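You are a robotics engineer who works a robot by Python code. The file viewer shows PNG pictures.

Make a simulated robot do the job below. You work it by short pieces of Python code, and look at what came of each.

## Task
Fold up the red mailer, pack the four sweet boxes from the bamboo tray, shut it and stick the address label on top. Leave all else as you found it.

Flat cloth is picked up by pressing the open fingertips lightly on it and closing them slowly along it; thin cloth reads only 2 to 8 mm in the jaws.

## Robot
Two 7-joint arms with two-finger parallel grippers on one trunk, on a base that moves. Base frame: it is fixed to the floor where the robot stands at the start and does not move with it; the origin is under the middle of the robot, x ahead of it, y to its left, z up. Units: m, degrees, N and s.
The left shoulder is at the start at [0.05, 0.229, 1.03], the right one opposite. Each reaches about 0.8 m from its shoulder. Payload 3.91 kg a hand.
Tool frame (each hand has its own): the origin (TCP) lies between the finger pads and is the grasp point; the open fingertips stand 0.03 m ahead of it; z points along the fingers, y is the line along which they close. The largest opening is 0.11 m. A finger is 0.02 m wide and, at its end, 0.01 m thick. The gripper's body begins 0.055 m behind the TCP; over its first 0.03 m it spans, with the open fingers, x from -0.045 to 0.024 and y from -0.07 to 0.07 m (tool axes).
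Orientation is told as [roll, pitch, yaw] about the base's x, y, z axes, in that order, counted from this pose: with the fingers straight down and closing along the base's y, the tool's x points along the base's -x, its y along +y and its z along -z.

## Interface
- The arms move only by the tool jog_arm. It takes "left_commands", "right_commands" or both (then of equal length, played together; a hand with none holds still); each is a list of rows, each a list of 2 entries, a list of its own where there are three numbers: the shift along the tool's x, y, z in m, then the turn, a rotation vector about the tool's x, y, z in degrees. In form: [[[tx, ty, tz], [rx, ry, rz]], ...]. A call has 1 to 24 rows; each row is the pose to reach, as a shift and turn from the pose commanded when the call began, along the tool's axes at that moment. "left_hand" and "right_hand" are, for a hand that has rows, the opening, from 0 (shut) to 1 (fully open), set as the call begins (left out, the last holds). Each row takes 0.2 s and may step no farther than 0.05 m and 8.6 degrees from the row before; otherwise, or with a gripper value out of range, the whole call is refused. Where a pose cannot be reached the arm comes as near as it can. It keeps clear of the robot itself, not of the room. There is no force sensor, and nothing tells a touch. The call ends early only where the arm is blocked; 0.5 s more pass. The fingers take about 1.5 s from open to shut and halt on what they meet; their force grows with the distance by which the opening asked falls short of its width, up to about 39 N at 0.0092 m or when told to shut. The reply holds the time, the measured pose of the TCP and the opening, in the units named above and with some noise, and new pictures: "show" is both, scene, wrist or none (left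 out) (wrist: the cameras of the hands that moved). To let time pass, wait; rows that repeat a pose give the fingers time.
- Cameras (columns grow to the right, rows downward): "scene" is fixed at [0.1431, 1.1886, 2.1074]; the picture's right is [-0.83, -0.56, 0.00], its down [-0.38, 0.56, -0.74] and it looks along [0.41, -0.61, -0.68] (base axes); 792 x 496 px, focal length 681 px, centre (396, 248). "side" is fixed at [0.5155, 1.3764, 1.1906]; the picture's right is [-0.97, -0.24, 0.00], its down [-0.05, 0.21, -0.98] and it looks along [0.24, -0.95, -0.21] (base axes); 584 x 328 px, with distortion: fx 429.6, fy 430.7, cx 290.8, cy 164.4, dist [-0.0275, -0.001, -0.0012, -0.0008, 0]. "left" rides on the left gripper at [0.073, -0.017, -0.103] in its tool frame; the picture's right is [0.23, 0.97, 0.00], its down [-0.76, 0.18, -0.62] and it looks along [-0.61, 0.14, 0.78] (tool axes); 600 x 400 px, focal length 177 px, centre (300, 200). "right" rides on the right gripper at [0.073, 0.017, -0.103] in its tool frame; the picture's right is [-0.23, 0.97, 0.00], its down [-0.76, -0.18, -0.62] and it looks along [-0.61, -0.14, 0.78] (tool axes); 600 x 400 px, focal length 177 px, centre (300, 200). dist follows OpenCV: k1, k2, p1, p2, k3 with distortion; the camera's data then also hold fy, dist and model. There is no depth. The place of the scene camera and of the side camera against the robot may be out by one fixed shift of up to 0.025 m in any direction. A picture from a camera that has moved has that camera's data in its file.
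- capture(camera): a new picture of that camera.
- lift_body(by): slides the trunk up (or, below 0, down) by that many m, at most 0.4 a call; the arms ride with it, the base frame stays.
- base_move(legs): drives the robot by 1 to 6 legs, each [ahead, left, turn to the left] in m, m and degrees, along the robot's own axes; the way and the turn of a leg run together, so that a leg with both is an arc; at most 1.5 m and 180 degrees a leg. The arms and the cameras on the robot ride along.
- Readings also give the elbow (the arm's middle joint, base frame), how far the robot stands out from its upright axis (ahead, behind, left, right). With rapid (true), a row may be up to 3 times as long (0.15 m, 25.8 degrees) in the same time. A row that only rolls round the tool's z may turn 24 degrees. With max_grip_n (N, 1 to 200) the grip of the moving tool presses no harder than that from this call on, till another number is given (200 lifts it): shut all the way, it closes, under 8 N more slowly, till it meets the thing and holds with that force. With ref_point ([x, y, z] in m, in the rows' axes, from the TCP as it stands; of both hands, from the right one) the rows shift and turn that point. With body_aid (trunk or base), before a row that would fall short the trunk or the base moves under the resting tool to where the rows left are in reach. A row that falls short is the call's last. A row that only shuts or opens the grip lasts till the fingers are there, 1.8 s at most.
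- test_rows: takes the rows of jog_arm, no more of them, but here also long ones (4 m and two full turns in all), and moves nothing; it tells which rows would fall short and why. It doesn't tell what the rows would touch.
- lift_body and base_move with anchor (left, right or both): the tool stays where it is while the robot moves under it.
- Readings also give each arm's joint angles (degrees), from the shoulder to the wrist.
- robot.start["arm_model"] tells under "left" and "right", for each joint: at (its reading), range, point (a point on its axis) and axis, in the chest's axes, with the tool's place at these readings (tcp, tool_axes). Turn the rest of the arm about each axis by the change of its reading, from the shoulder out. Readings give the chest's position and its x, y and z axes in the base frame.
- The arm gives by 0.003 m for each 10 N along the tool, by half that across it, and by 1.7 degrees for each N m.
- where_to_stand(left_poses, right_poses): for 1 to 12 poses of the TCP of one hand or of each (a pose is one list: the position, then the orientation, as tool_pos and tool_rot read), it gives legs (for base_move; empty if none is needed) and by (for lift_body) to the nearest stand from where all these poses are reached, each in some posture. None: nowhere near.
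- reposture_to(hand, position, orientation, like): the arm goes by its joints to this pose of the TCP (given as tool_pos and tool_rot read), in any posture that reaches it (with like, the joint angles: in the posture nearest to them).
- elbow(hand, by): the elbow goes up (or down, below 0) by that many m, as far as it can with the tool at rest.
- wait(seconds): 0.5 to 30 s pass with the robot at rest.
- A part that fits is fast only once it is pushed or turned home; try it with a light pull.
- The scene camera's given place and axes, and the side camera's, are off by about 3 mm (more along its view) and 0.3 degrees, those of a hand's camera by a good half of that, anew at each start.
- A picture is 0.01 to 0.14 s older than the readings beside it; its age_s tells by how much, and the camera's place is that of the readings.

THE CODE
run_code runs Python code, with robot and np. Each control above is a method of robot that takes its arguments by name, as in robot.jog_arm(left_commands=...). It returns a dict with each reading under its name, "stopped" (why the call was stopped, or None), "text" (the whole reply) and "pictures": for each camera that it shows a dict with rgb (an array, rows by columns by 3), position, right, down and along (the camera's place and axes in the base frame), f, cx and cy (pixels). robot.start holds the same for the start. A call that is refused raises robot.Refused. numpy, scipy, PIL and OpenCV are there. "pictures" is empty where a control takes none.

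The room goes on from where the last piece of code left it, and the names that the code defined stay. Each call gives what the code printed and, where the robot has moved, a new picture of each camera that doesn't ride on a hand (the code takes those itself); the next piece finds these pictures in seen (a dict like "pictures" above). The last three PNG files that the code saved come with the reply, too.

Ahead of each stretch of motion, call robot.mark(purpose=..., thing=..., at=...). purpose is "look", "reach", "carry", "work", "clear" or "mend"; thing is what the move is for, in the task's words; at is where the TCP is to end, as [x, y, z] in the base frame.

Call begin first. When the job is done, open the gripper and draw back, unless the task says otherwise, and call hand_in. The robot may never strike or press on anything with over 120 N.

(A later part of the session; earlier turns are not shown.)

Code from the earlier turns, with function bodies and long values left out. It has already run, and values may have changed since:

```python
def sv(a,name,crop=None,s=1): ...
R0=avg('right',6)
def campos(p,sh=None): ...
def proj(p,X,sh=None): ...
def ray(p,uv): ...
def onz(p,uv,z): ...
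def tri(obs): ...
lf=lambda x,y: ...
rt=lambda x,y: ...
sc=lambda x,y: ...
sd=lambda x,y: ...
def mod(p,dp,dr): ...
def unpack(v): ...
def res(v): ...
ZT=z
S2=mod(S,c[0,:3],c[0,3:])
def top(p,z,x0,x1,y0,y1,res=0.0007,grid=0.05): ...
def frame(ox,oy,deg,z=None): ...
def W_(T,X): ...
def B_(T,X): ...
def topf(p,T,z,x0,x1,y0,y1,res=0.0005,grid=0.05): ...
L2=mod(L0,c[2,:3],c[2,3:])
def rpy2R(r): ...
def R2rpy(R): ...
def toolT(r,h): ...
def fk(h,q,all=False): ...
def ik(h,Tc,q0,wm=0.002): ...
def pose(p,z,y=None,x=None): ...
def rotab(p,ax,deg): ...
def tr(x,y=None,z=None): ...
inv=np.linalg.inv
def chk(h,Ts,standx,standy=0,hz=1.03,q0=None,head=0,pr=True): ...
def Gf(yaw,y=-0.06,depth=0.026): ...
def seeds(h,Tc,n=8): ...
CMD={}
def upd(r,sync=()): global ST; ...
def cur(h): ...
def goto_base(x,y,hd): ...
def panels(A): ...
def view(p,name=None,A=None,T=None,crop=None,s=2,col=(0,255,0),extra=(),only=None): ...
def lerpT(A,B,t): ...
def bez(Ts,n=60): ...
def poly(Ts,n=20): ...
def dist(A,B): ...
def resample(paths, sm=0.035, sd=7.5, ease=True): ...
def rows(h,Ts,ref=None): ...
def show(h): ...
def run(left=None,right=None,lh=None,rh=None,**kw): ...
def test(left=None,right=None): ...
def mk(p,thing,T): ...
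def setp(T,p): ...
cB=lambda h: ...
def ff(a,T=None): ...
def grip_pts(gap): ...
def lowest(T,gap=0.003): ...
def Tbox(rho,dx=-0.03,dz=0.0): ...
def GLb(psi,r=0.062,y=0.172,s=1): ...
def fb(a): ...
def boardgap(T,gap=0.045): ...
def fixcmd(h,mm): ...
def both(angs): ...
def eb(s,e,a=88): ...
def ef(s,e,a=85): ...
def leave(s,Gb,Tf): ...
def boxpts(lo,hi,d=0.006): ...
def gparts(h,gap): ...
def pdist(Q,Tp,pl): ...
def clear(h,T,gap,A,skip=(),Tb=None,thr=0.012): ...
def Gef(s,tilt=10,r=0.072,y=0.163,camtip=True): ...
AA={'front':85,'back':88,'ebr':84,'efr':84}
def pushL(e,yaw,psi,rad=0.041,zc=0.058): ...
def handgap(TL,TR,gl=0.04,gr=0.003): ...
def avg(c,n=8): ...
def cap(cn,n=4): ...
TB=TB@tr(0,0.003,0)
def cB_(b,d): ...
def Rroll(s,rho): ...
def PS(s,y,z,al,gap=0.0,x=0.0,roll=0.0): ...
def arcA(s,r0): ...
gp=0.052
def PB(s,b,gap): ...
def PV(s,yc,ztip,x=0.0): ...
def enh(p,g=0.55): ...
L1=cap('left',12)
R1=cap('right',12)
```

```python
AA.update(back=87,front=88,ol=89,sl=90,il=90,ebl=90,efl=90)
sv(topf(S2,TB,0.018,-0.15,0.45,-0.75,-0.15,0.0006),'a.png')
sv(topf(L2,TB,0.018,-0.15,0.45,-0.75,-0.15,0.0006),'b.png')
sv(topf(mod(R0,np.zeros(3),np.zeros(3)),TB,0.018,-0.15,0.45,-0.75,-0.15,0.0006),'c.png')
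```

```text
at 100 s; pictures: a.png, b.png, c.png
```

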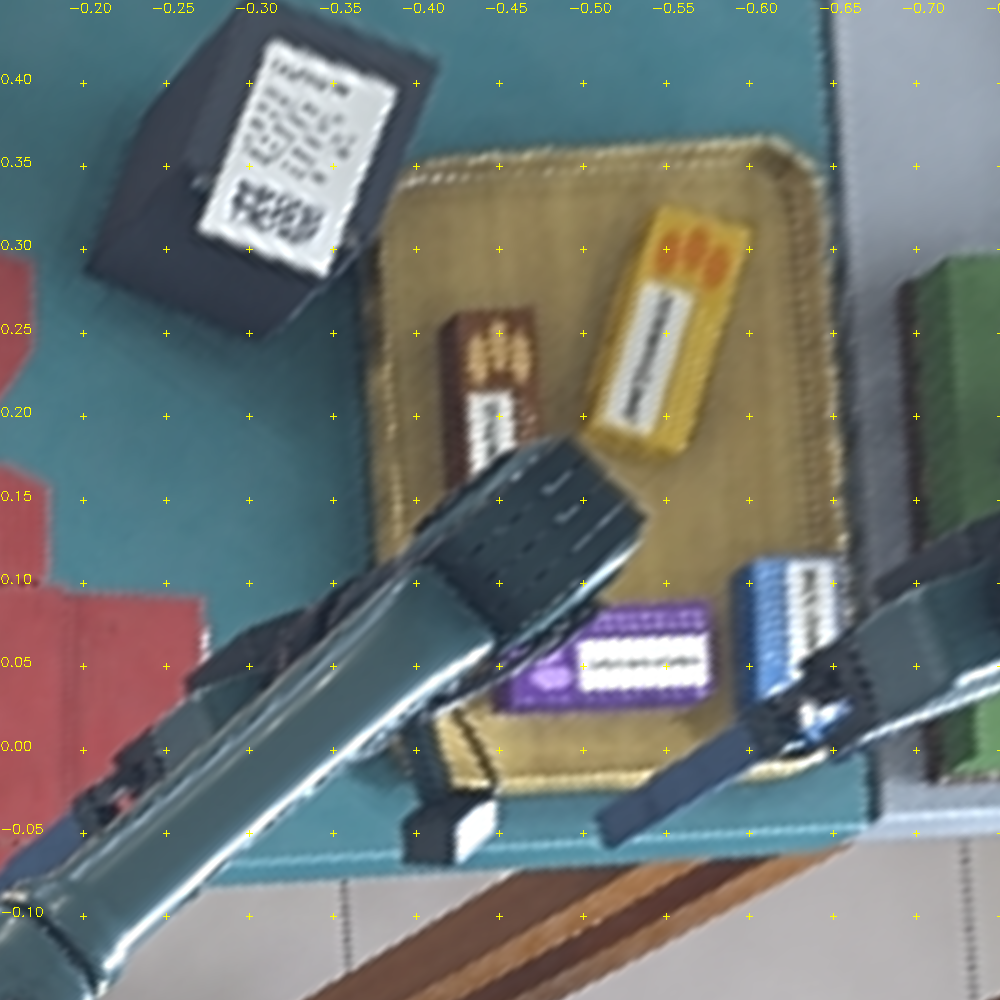

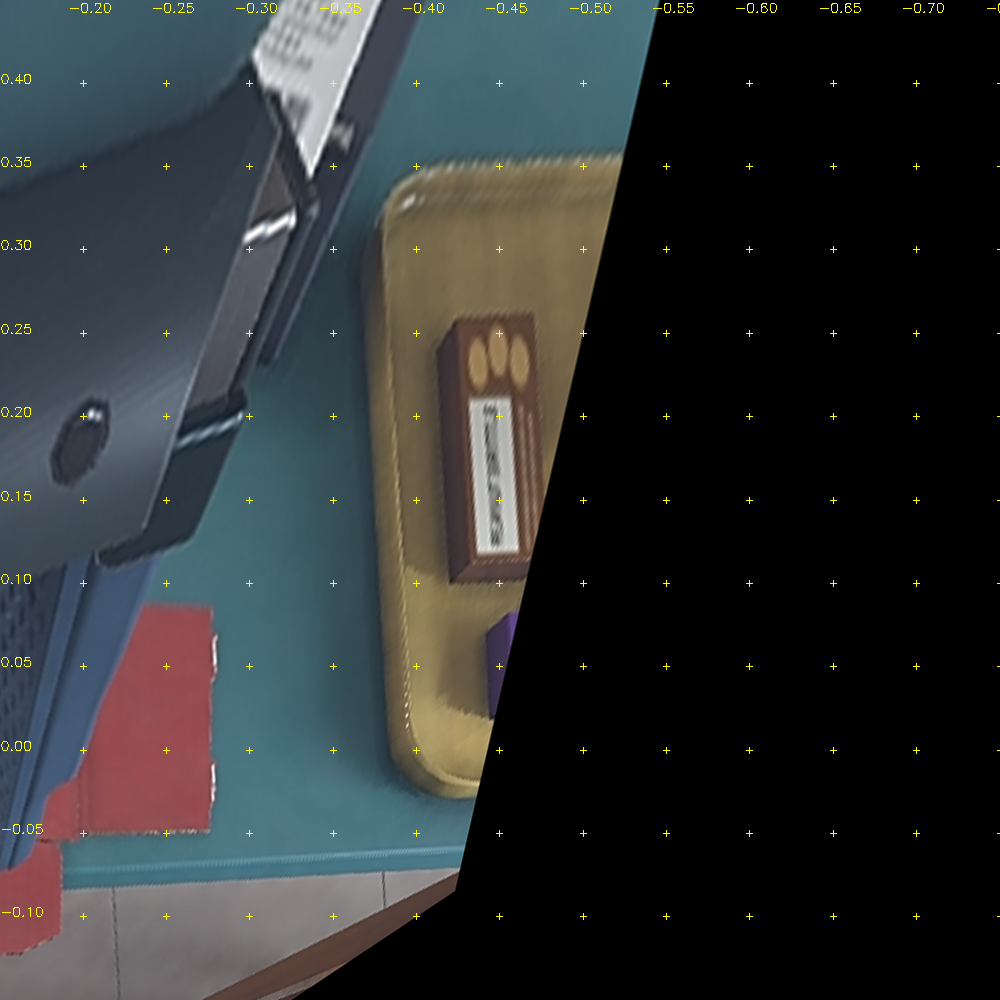

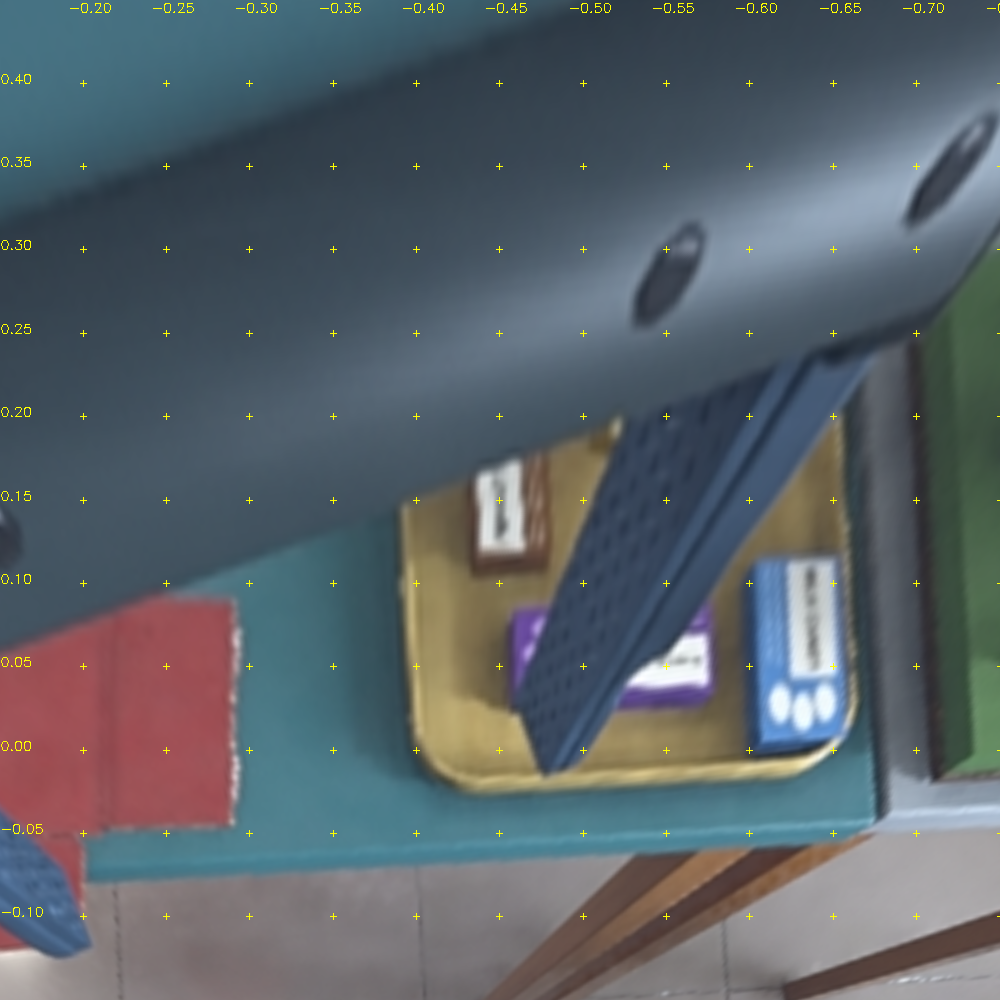

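```python
def arcA2(s,r0):
    ph=np.array([13,19,25,31,37,43,49,55,61,67,73,79,85,90]); Rc=np.interp(ph,[7.5,20,35,50,65,80,90],[.152,.150,.144,.134,.124,.118,.117]); al=np.interp(ph,[7.5,25,50,65,80,90],[48,55,55,48,38,32])
    ro=np.interp(ph,[10,90],[r0,0])
    return ph,[PS(s,0.1215+r*np.cos(np.radians(p)),r*np.sin(np.radians(p)),a,roll=o) for p,r,a,o in zip(ph,Rc,al,ro)]
r0=75
b0=CMD['right']; preR=PS(-1,0.305,0.025,48,roll=r0)
c=[b0,b0@tr(0,0,-0.085),PS(-1,0.2,0.17,42,x=-0.04,roll=90),PS(-1,0.34,0.13,46,roll=r0),PS(-1,0.325,0.045,48,roll=r0),preR]
THl=PV(1,0.1185,0.022)
plh=[tr(0,0,0.001*t)@TB@rotab([0,0.124,-0.0015],[-1,0,0],6*t)@inv(TB)@THl for t in np.clip(np.linspace(-0.8,1.2,101),0,1)]
l2,r2=resample([plh,bez(c,100)],sm=0.035,sd=8)
for T in r2: print(np.round(B_(TB,W_(T,[0,0,.03])),3),clear('right',T,0.03,AA),lowest(inv(TB)@T)[2])
ph,rA2=arcA2(-1,r0)
print([np.round(dist(a,b)[1],1) for a,b in zip(rA2[:-1],rA2[1:])])
Q=W_(inv(TB)@preR,gparts('right',0)['body']); print('body low',np.round(Q[Q[:,2].argmin()],3))
for p,T in zip(ph,rA2): print(p,[c_ for c_ in clear('right',T,0.0,{**AA,'or_':p}) if c_[0]!='f'],end=' ')
r=test(right=r2[::2]+[preR]+rA2[::2]+[PB(-1,b,0.052) for b in(15,55,82)]+[PV(-1,0.108,z) for z in(0.07,0.02)])
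r=test(left=l2)
print(handgap(THl,PV(-1,0.108,0.02),0.01,0.04))
```

```text
[-0.078 -0.047  0.06 ] [] 0.052
[-0.075 -0.071  0.081] ['f--front 10'] 0.073
[-0.069 -0.098  0.097] ['f--front 10'] 0.089
[-0.062 -0.127  0.109] [] 0.101
[-0.054 -0.157  0.117] [] 0.108
[-0.046 -0.188  0.121] [] 0.112
[-0.037 -0.218  0.12 ] [] 0.111
[-0.028 -0.248  0.115] [] 0.106
[-0.019 -0.277  0.105] [] 0.095
[-0.011 -0.302  0.087] [] 0.077
[-0.004 -0.319  0.062] [] 0.051
[-0.    -0.32   0.031] [] 0.02
[ 0.    -0.312  0.017] ['f--table 5'] 0.006
[np.float64(6.1), np.float64(6.1), np.float64(5.6), np.float64(5.6), np.float64(5.6), np.float64(5.6), np.float64(6.1), np.float64(6.3), np.float64(6.5), np.float64(6.9), np.float64(6.9), np.float64(6.7), np.float64(5.6)]
body low [-0.045 -0.415  0.03 ]
13 [] 19 [] 25 [] 31 [] 37 [] 43 [] 49 [] 55 [] 61 [] 67 [] 73 [] 79 [] 85 [] 90 [] every row is in reach
every row is in reach
0.10851843161417328
at 100 s; pictures: scene, side
```

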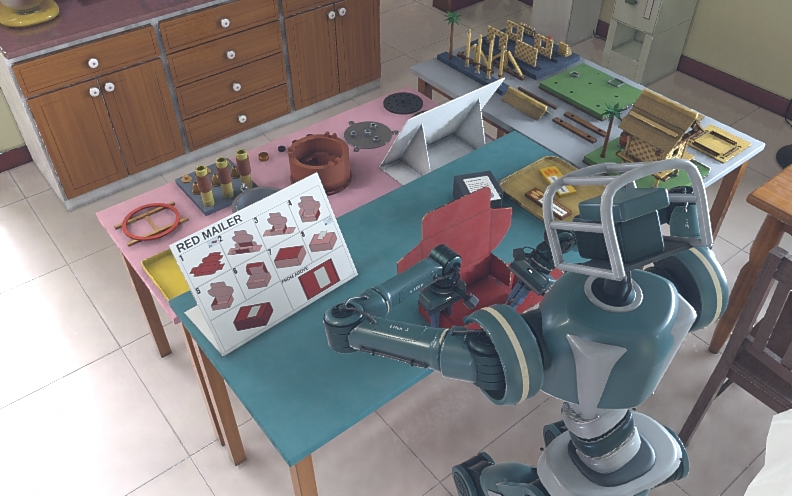

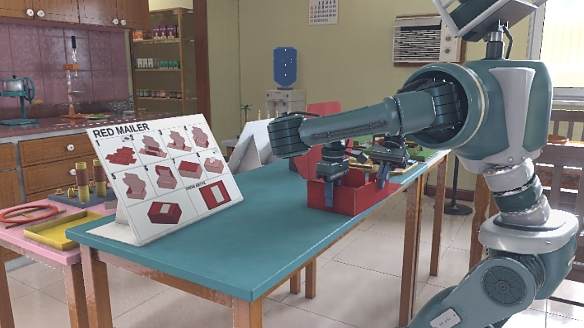

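```python
r0=85; preR=PS(-1,0.305,0.024,48,roll=r0)
c=[b0,b0@tr(0,0,-0.085),PS(-1,0.2,0.17,42,x=-0.04,roll=90),PS(-1,0.34,0.13,46,roll=r0),PS(-1,0.325,0.045,48,roll=r0),preR]
l2,r2=resample([plh,bez(c,100)],sm=0.035,sd=8)
mk('reach','right side wall of the red mailer',preR)
run(left=[THl],lh=0,max_grip_n=30)
run(right=[b0]+r2[:4],rh=0.25)
R1=cap('right'); view(R1,'a.png',AA,s=2)
run(left=l2[4:],right=r2[4:],rh=0,max_grip_n=30)
TR6=TB@rotab([0,0.124,-0.0015],[-1,0,0],6)
R1=cap('right'); view(R1,'b.png',AA,TR6,s=2)
L1=cap('left'); view(L1,'c.png',AA,TR6,s=2)
```

```text
left B [-0.0003  0.1185  0.0532] z [ 0.01 -0.   -1.  ] x [-1.    0.01 -0.01] gap 0.009 dev(B)mm [-0.3 -0.   1.2] [ 0.2 -0.3  0.3] q [74.2, 44.1, -87.2, 115.8, -104.0, 87.4, -97.4] elb [-0.06  0.41  0.26]
right B [-0.0647 -0.1452  0.132 ] z [ 0.01  0.64 -0.76] x [-0.01  0.76  0.64] gap 0.0275 dev(B)mm [-1.8  1.3 -0.2] [0.3 0.4 0.1] q [83.8, 58.7, -91.6, 116.9, -65.4, 57.1, -53.5] elb [-0.28 -0.47  0.3 ]
left B [-0.0004  0.1251  0.0525] z [ 0.  -0.1 -1. ] x [-1. -0. -0.] gap 0.0089 dev(B)mm [-0.4  1.  -0.7] [-0.4 -0.1 -0.2] q [72.4, 48.7, -85.6, 117.8, -103.6, 82.0, -99.9] elb [-0.07  0.43  0.26]
right B [-0.0006 -0.334   0.0329] z [-0.01  0.75 -0.67] x [-0.08  0.66  0.74] gap 0.0 dev(B)mm [-0.6  0.3 -3.4] [0.4 0.2 0.3] q [68.0, 56.5, -86.4, 69.3, -46.4, 76.7, -107.0] elb [-0.28 -0.47  0.26]
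at 105 s; pictures: scene, side, a.png, b.png, c.png
```

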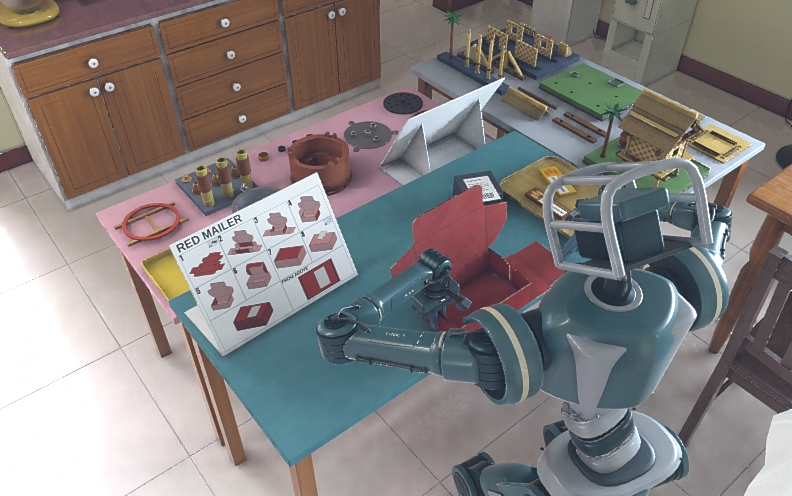

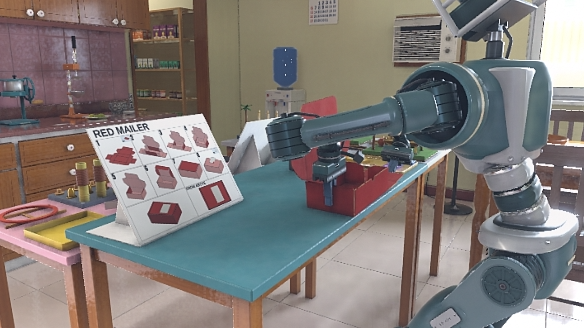

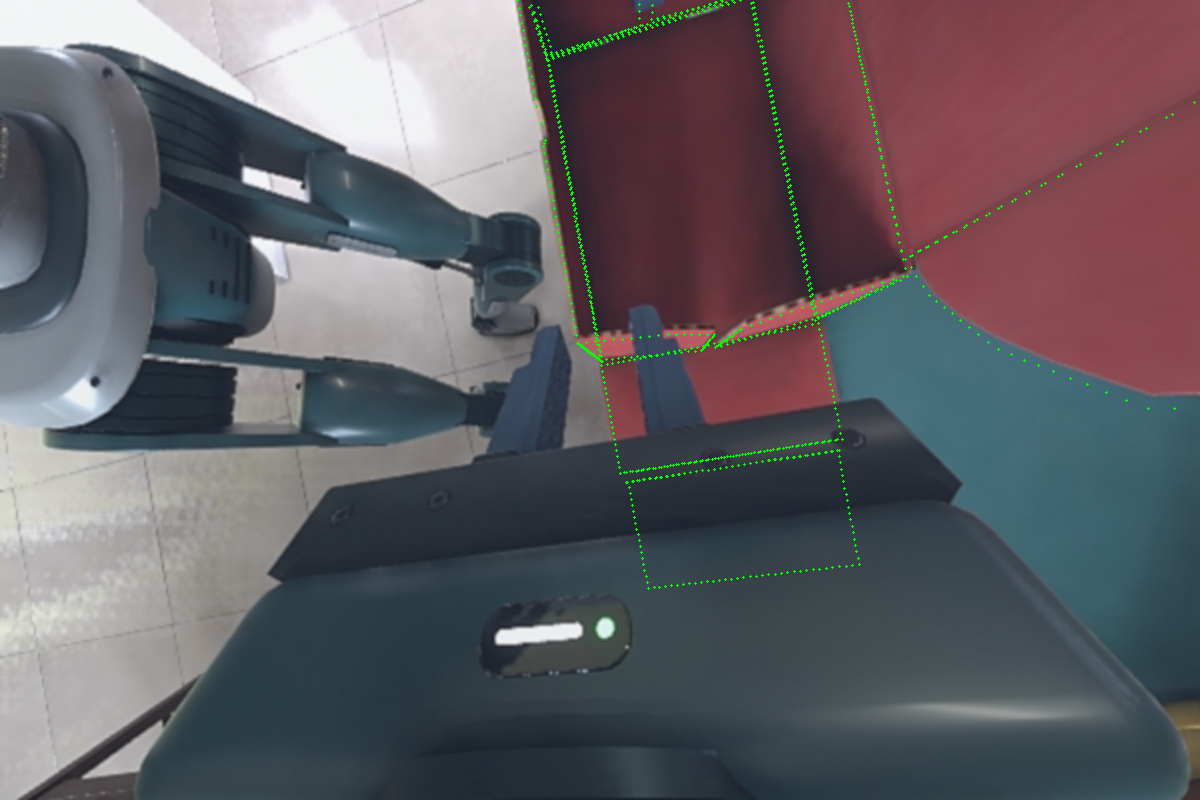

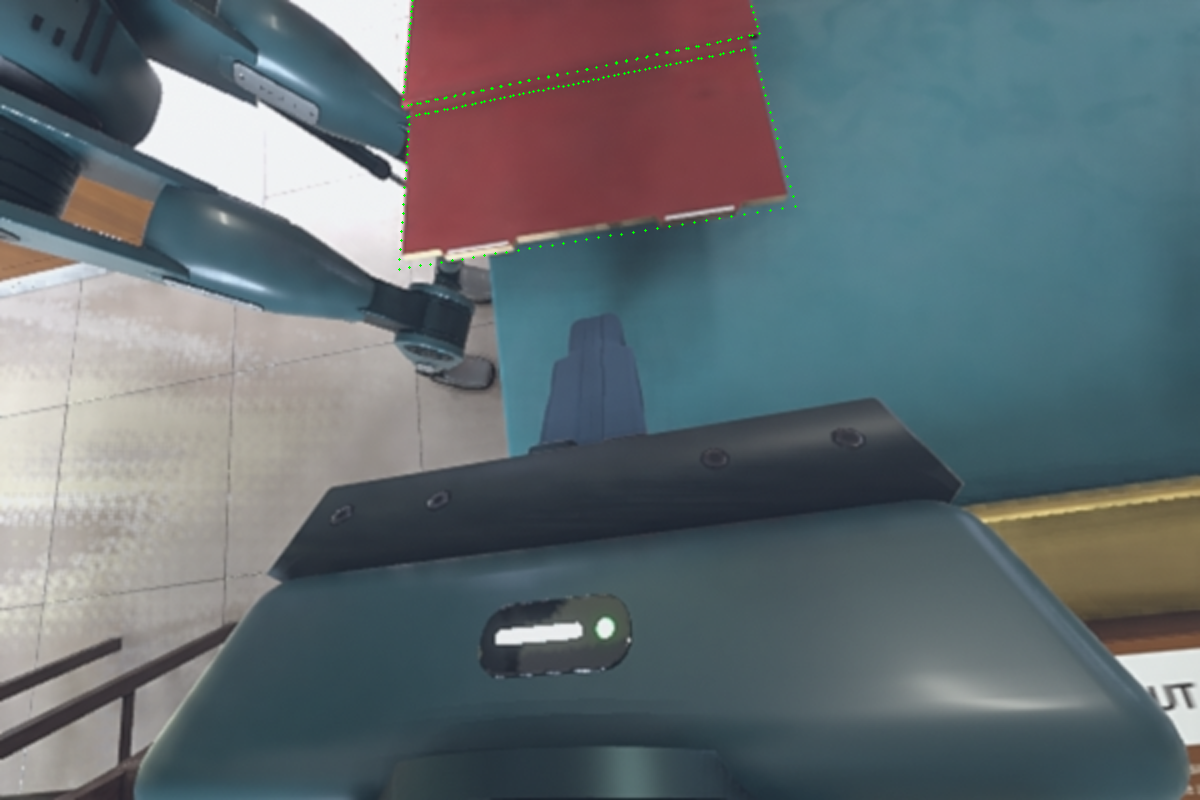

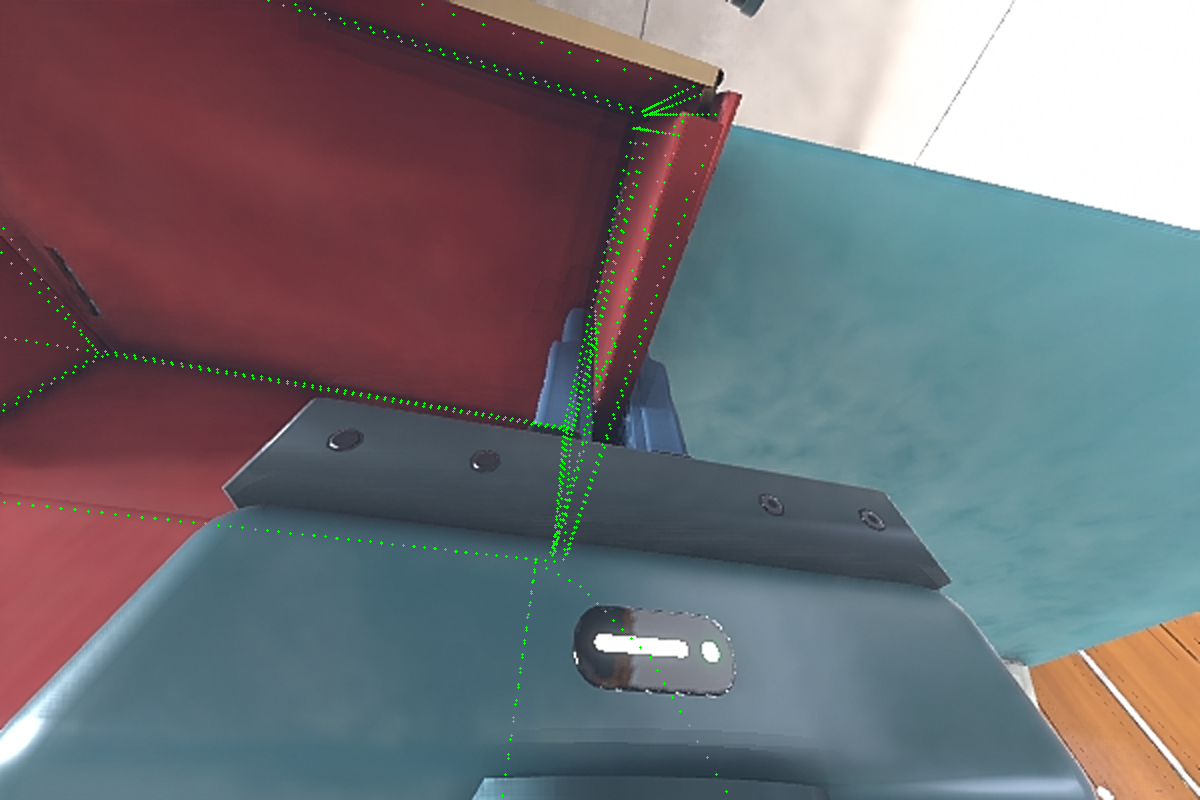

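```python
TBo=TB.copy(); TB=TB@tr(-0.0005,0.0015,0)
ph,rA2=arcA2(-1,r0)
rA2=[PS(-1,0.288,0.028,48,roll=r0),PS(-1,0.271,0.030,48,roll=r0),PS(-1,0.268,0.038,50,roll=r0-2)]+rA2[1:]
phs=[5,7.5,13]+list(ph[1:])
lA2=[tr(0,0,0.001*p/6)@TBo@rotab([0,0.124,-0.0015],[-1,0,0],p)@inv(TBo)@THl for p in np.interp(phs,[7.5,13,37],[6,5.5,0])]
mk('work','right side wall of the red mailer',PV(-1,0.118,0.022))
run(left=lA2+[lA2[-1]],right=rA2+[PB(-1,15,0)])
R1=cap('right'); view(R1,'a.png',{**AA,'or_':90,'sr':7,'ir':7,'ebr':90,'efr':90},s=2)
t0=CMD['right']; t1=PB(-1,55,gp)
run(right=[lerpT(t0,t1,t) for t in(.33,.67,1)]+[PB(-1,70,gp),PB(-1,82,gp)],rh=gp/0.11)
A1={**AA,'or_':90,'ebr':90,'efr':90,'sr':41,'ir':41}
R1=cap('right'); view(R1,'b.png',A1,s=2); view(R1,'c.png',None,crop=(200,20,430,240),s=5)
```

```text
left B [-0.0002  0.1157  0.0519] z [ 0.01  0.   -1.  ] x [-1.    0.   -0.01] gap 0.0089 dev(B)mm [-0.7 -1.3 -0.1] [-0.1 -0.3  0.2] q [74.4, 44.0, -86.9, 115.9, -103.7, 87.8, -97.2] elb [-0.05  0.41  0.26]
right B [ 0.0007 -0.1364  0.1399] z [-0.    0.45 -0.89] x [-1. -0.  0.] gap 0.0 dev(B)mm [ 0.7 -0.8 -1.3] [ 0.2  0.2 -0.1] q [84.2, 43.6, -84.8, 103.4, -75.4, 72.5, -134.1] elb [-0.21 -0.43  0.3 ]
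right B [-0.0026 -0.1196  0.1184] z [-0.    0.08 -1.  ] x [-1. -0. -0.] gap 0.0514 dev(B)mm [-2.6 -0.8 -0.4] [-0.1  0.  -0. ] q [90.2, 31.5, -93.9, 103.2, -88.4, 82.1, -119.5] elb [-0.16 -0.39  0.33]
at 110 s; pictures: scene, side, a.png, b.png, c.png
```

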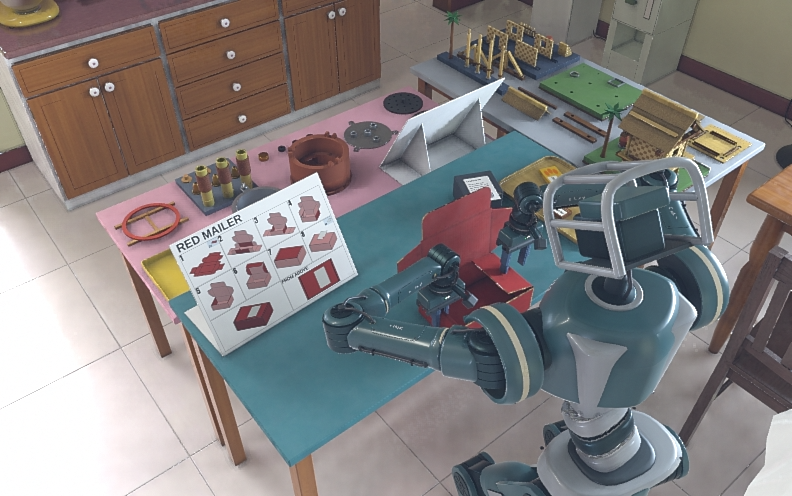

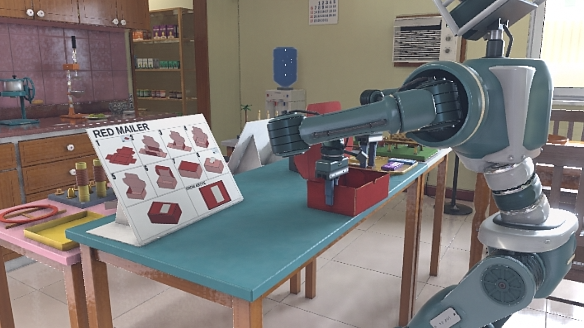

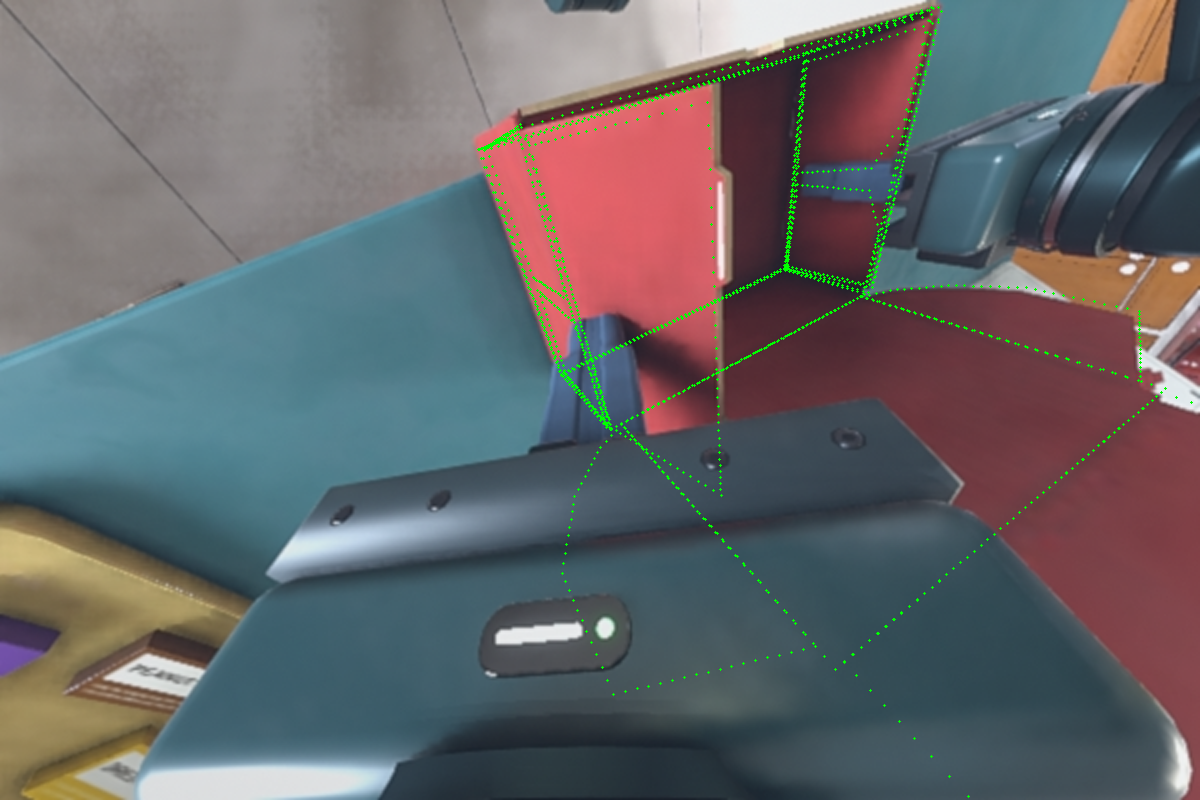

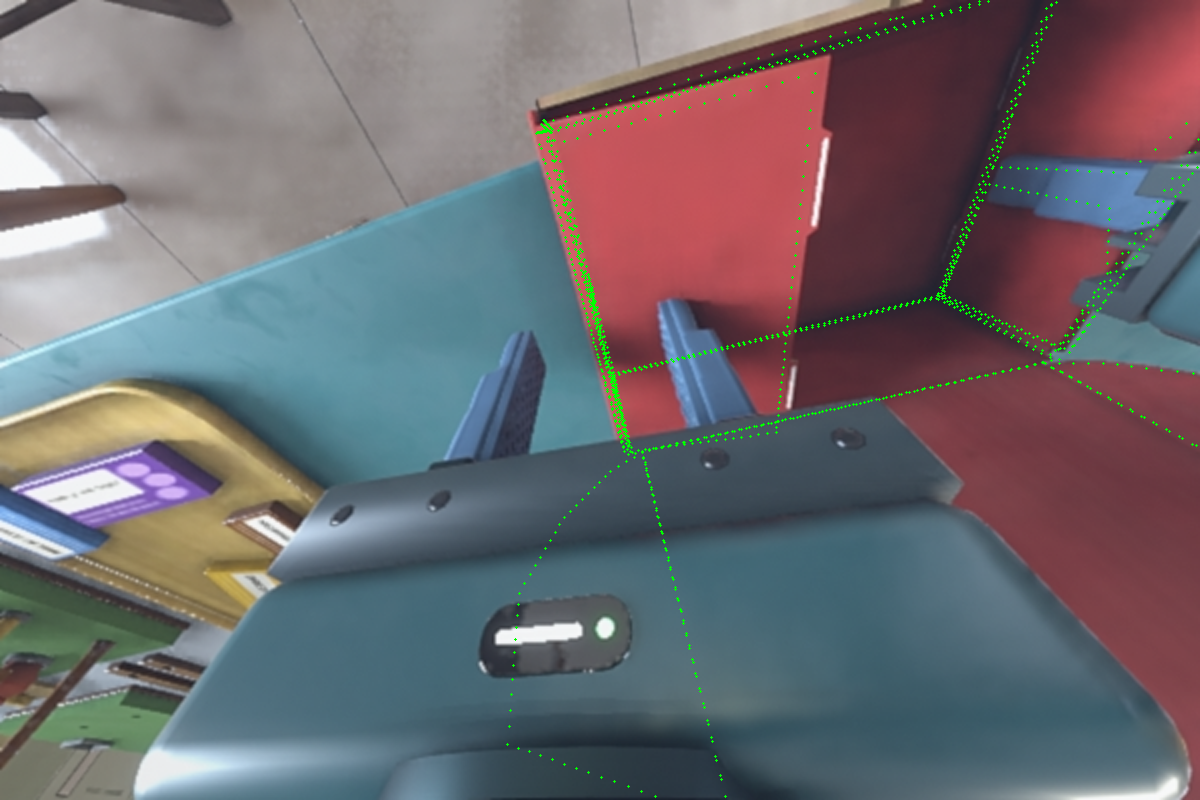

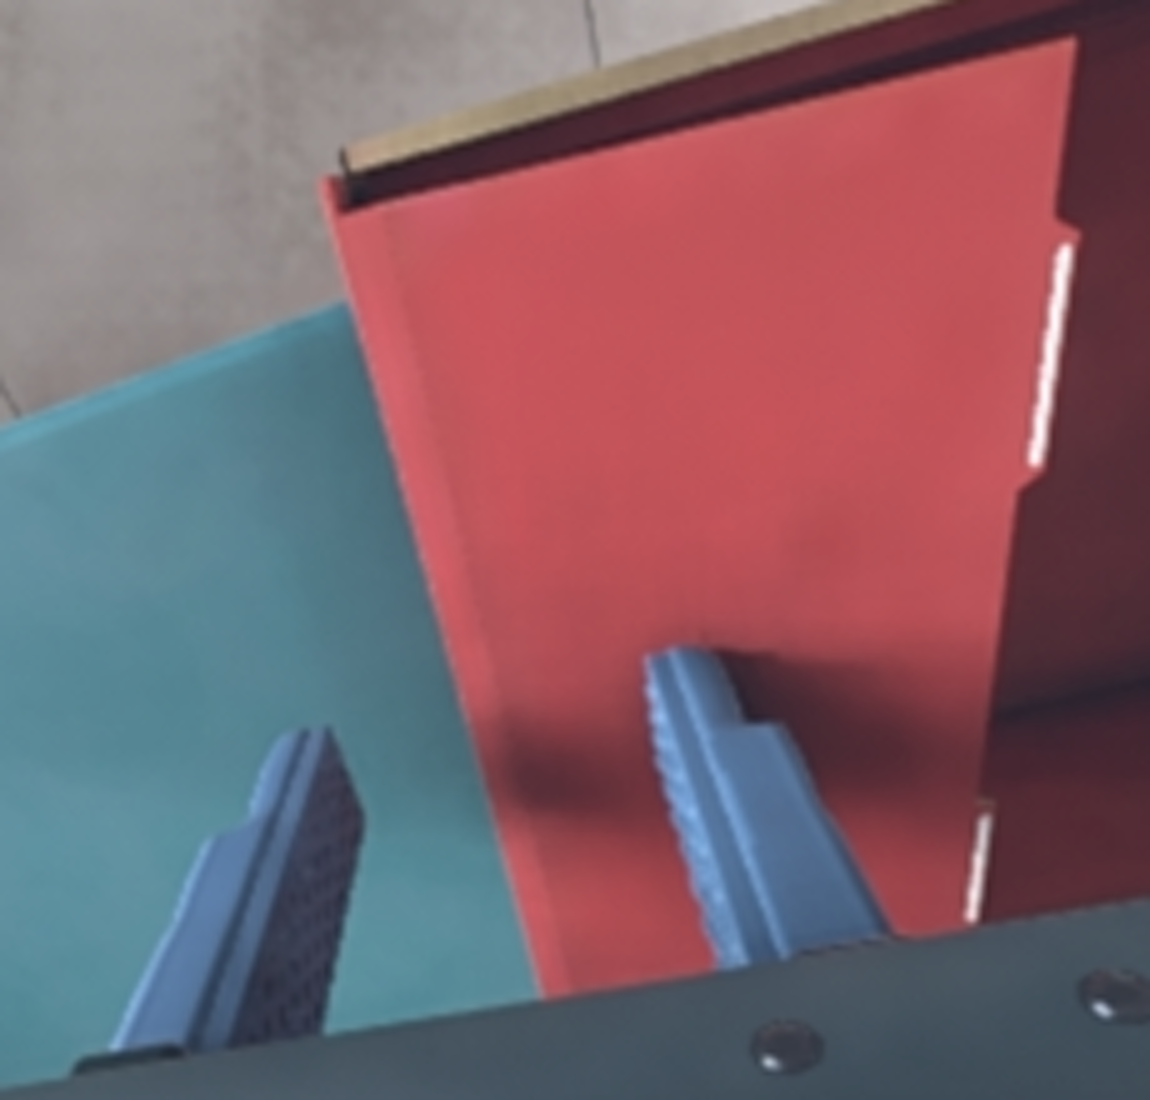

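```python
o=[B_(TB,onz(R1,np.array([200,20])+np.array(uv)/5,ZT+0.081)) for uv in((320,178),(542,998))]; print(np.round(o,4))
yo=-(o[0][1]+o[1][1])/2; print(yo)
assert 0.119<yo<0.127
d=yo-0.1225
run(right=[PV(-1,0.113+d,0.085),PV(-1,0.110+d,0.075),PV(-1,0.109+d,0.061),PV(-1,0.108+d,0.046),PV(-1,0.108+d,0.033),PV(-1,0.108+d,0.026)],rh=0.037/0.11,max_grip_n=38)
R1=cap('right'); view(R1,'a.png',None,crop=(200,0,430,230),s=4)
run(right=[PV(-1,0.1115+d,0.026),PV(-1,0.1135+d,0.027)],rh=0.024/0.11)
run(right=[PV(-1,0.1175+d,0.0275)]*2,rh=0.0)
R1=cap('right',8); view(enh(R1),'b.png',None,crop=(200,0,430,230),s=5)
L1=cap('left',8); view(enh(L1),'c.png',None,crop=(0,0,150,200),s=5)
```

```text
[[-0.0817 -0.1207  0.081 ]
 [ 0.0628 -0.1222  0.081 ]]
0.12147063980034575
right B [-0.001  -0.1058  0.0527] z [-0.    0.01 -1.  ] x [-1.  0.  0.] gap 0.0365 dev(B)mm [-1.   1.2 -3.3] [-0.5  0.2  0.2] q [85.1, 26.1, -99.1, 99.6, -95.8, 79.3, -116.7] elb [-0.15 -0.36  0.3 ]
right B [-0.0002 -0.1112  0.054 ] z [-0.01  0.01 -1.  ] x [-1.    0.    0.01] gap 0.026 dev(B)mm [-0.2  1.2 -3. ] [-0.5  0.6  0.2] q [85.2, 26.8, -99.1, 99.6, -95.5, 79.5, -117.4] elb [-0.15 -0.37  0.3 ]
right B [ 0.0004 -0.1159  0.0563] z [-0.    0.01 -1.  ] x [-1.  0.  0.] gap 0.0155 dev(B)mm [ 0.4  0.6 -1.2] [-0.8  0.1  0.2] q [85.3, 27.8, -98.8, 100.1, -95.6, 79.3, -117.8] elb [-0.16 -0.37  0.3 ]
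at 114 s; pictures: scene, side, a.png, b.png, c.png
```

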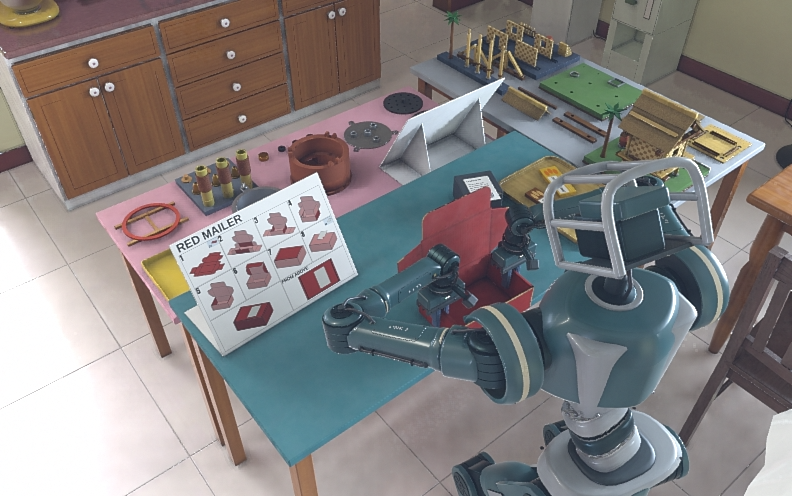

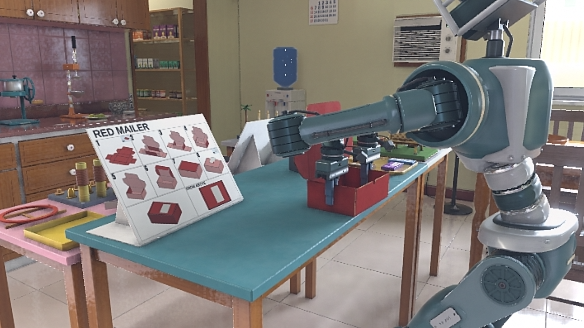

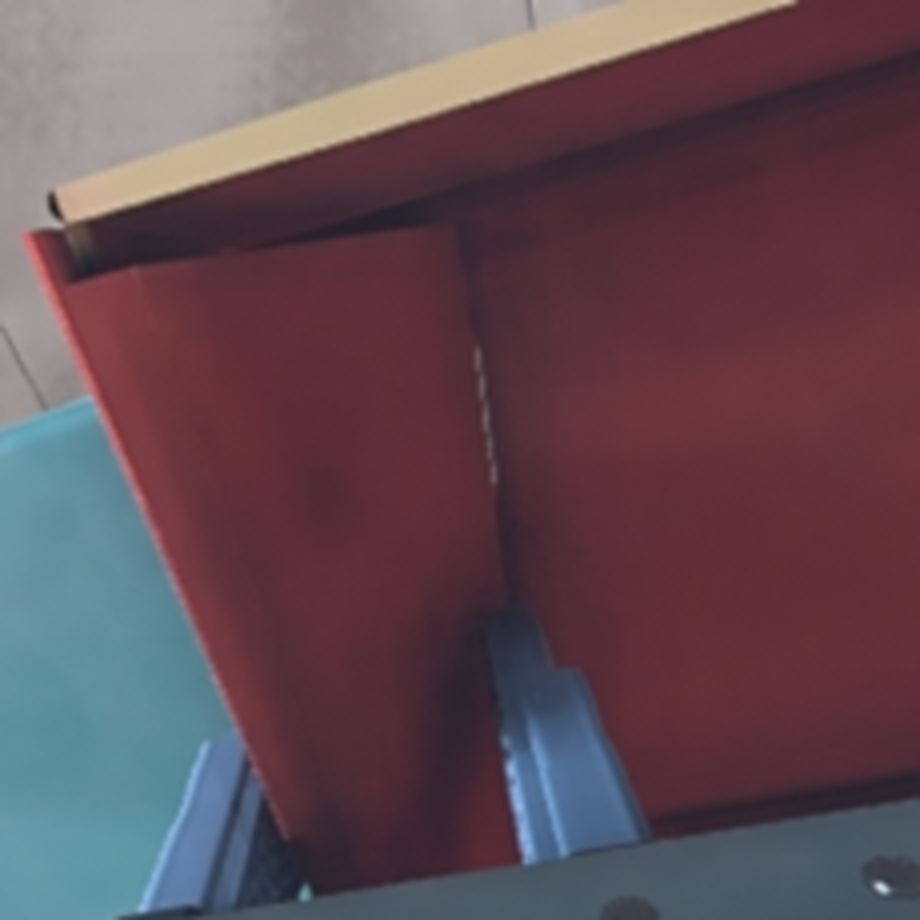

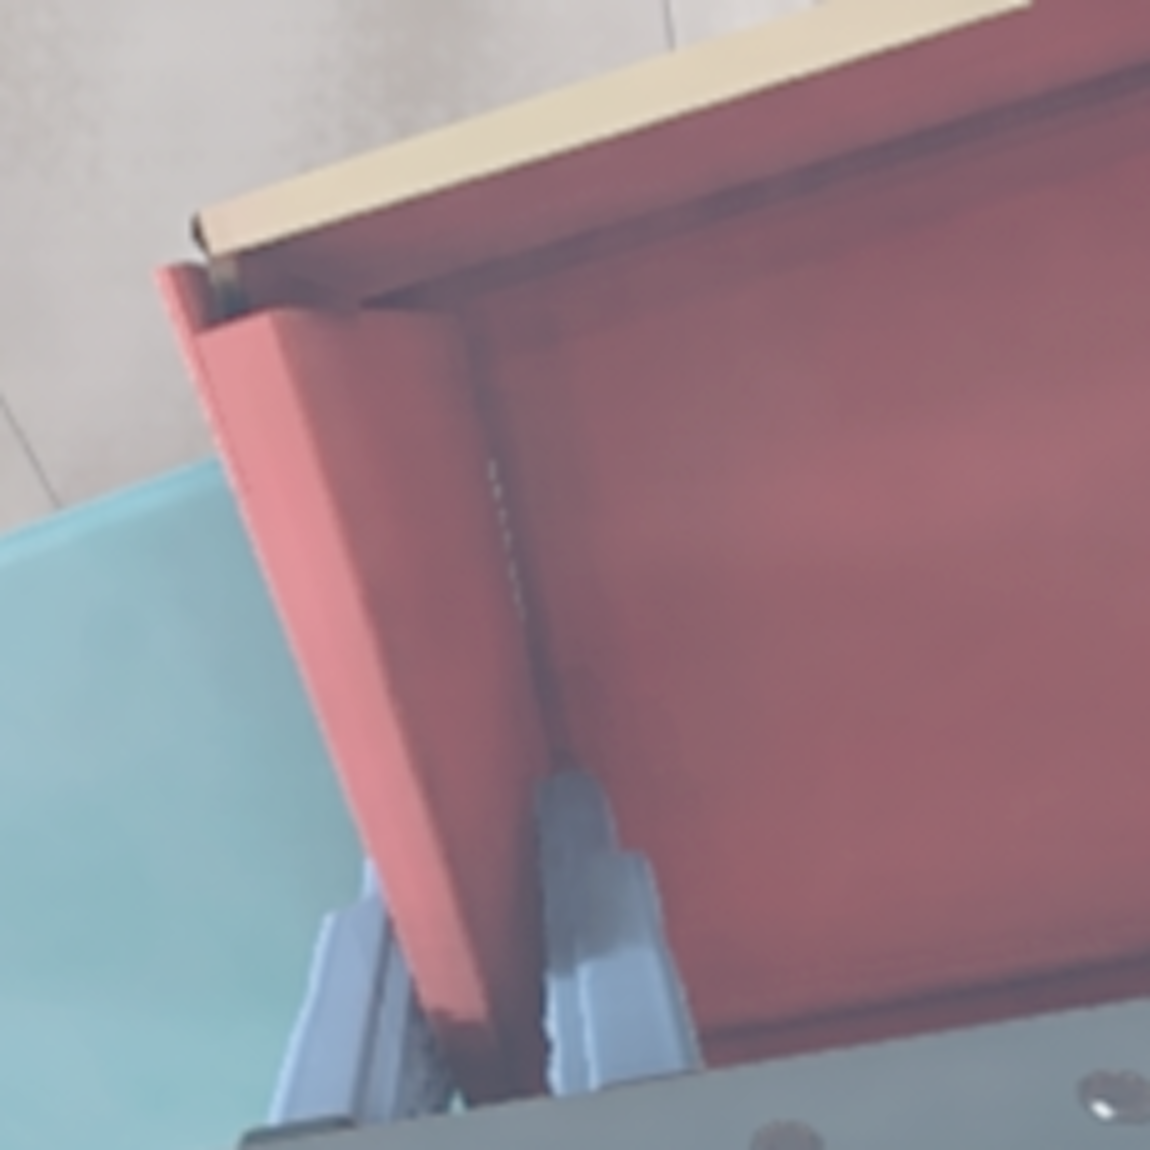

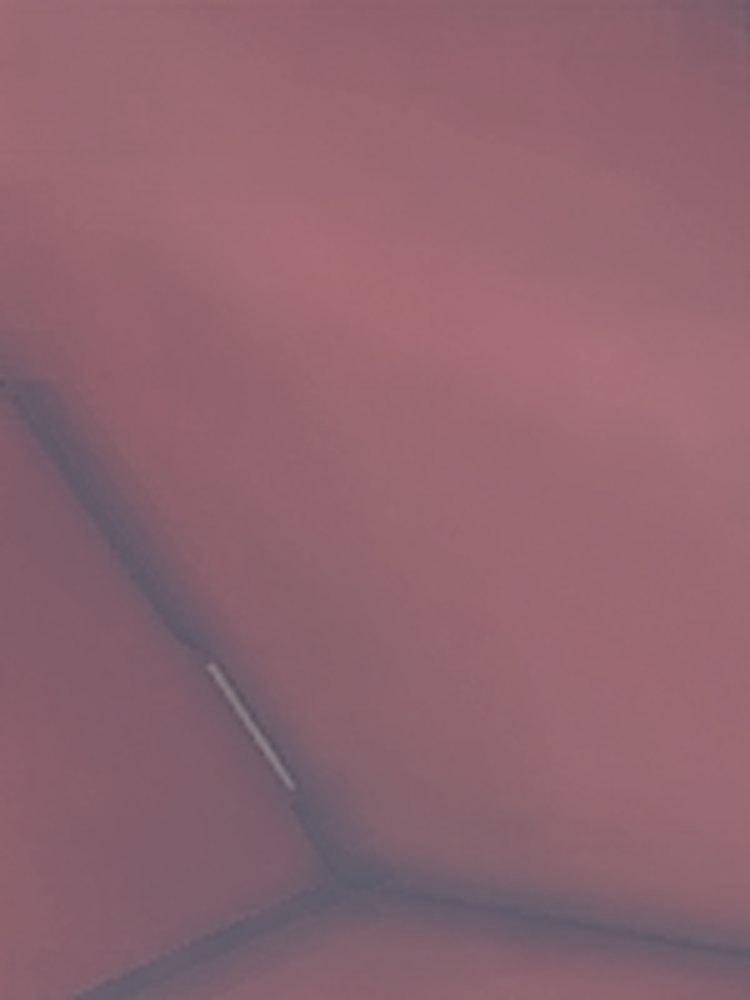

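```python
run(right=[PV(-1,0.118+d,0.030),PV(-1,0.1185+d,0.0325),PV(-1,0.1185+d,0.0325)],rh=0.0,max_grip_n=39)
R1=cap('right',8); view(enh(R1),'b.png',None,crop=(200,0,430,230),s=5)
L1=cap('left',8); view(enh(L1),'c.png',None,crop=(0,0,150,200),s=5)
```

```text
right B [-0.0012 -0.1177  0.06  ] z [-0.   -0.01 -1.  ] x [-1.  0.  0.] gap 0.0088 dev(B)mm [-1.2 -0.2 -2.5] [0.6 0.2 0.2] q [86.0, 27.5, -99.1, 100.4, -95.6, 80.5, -117.2] elb [-0.15 -0.37  0.3 ]
at 115 s; pictures: scene, side, b.png, c.png
```

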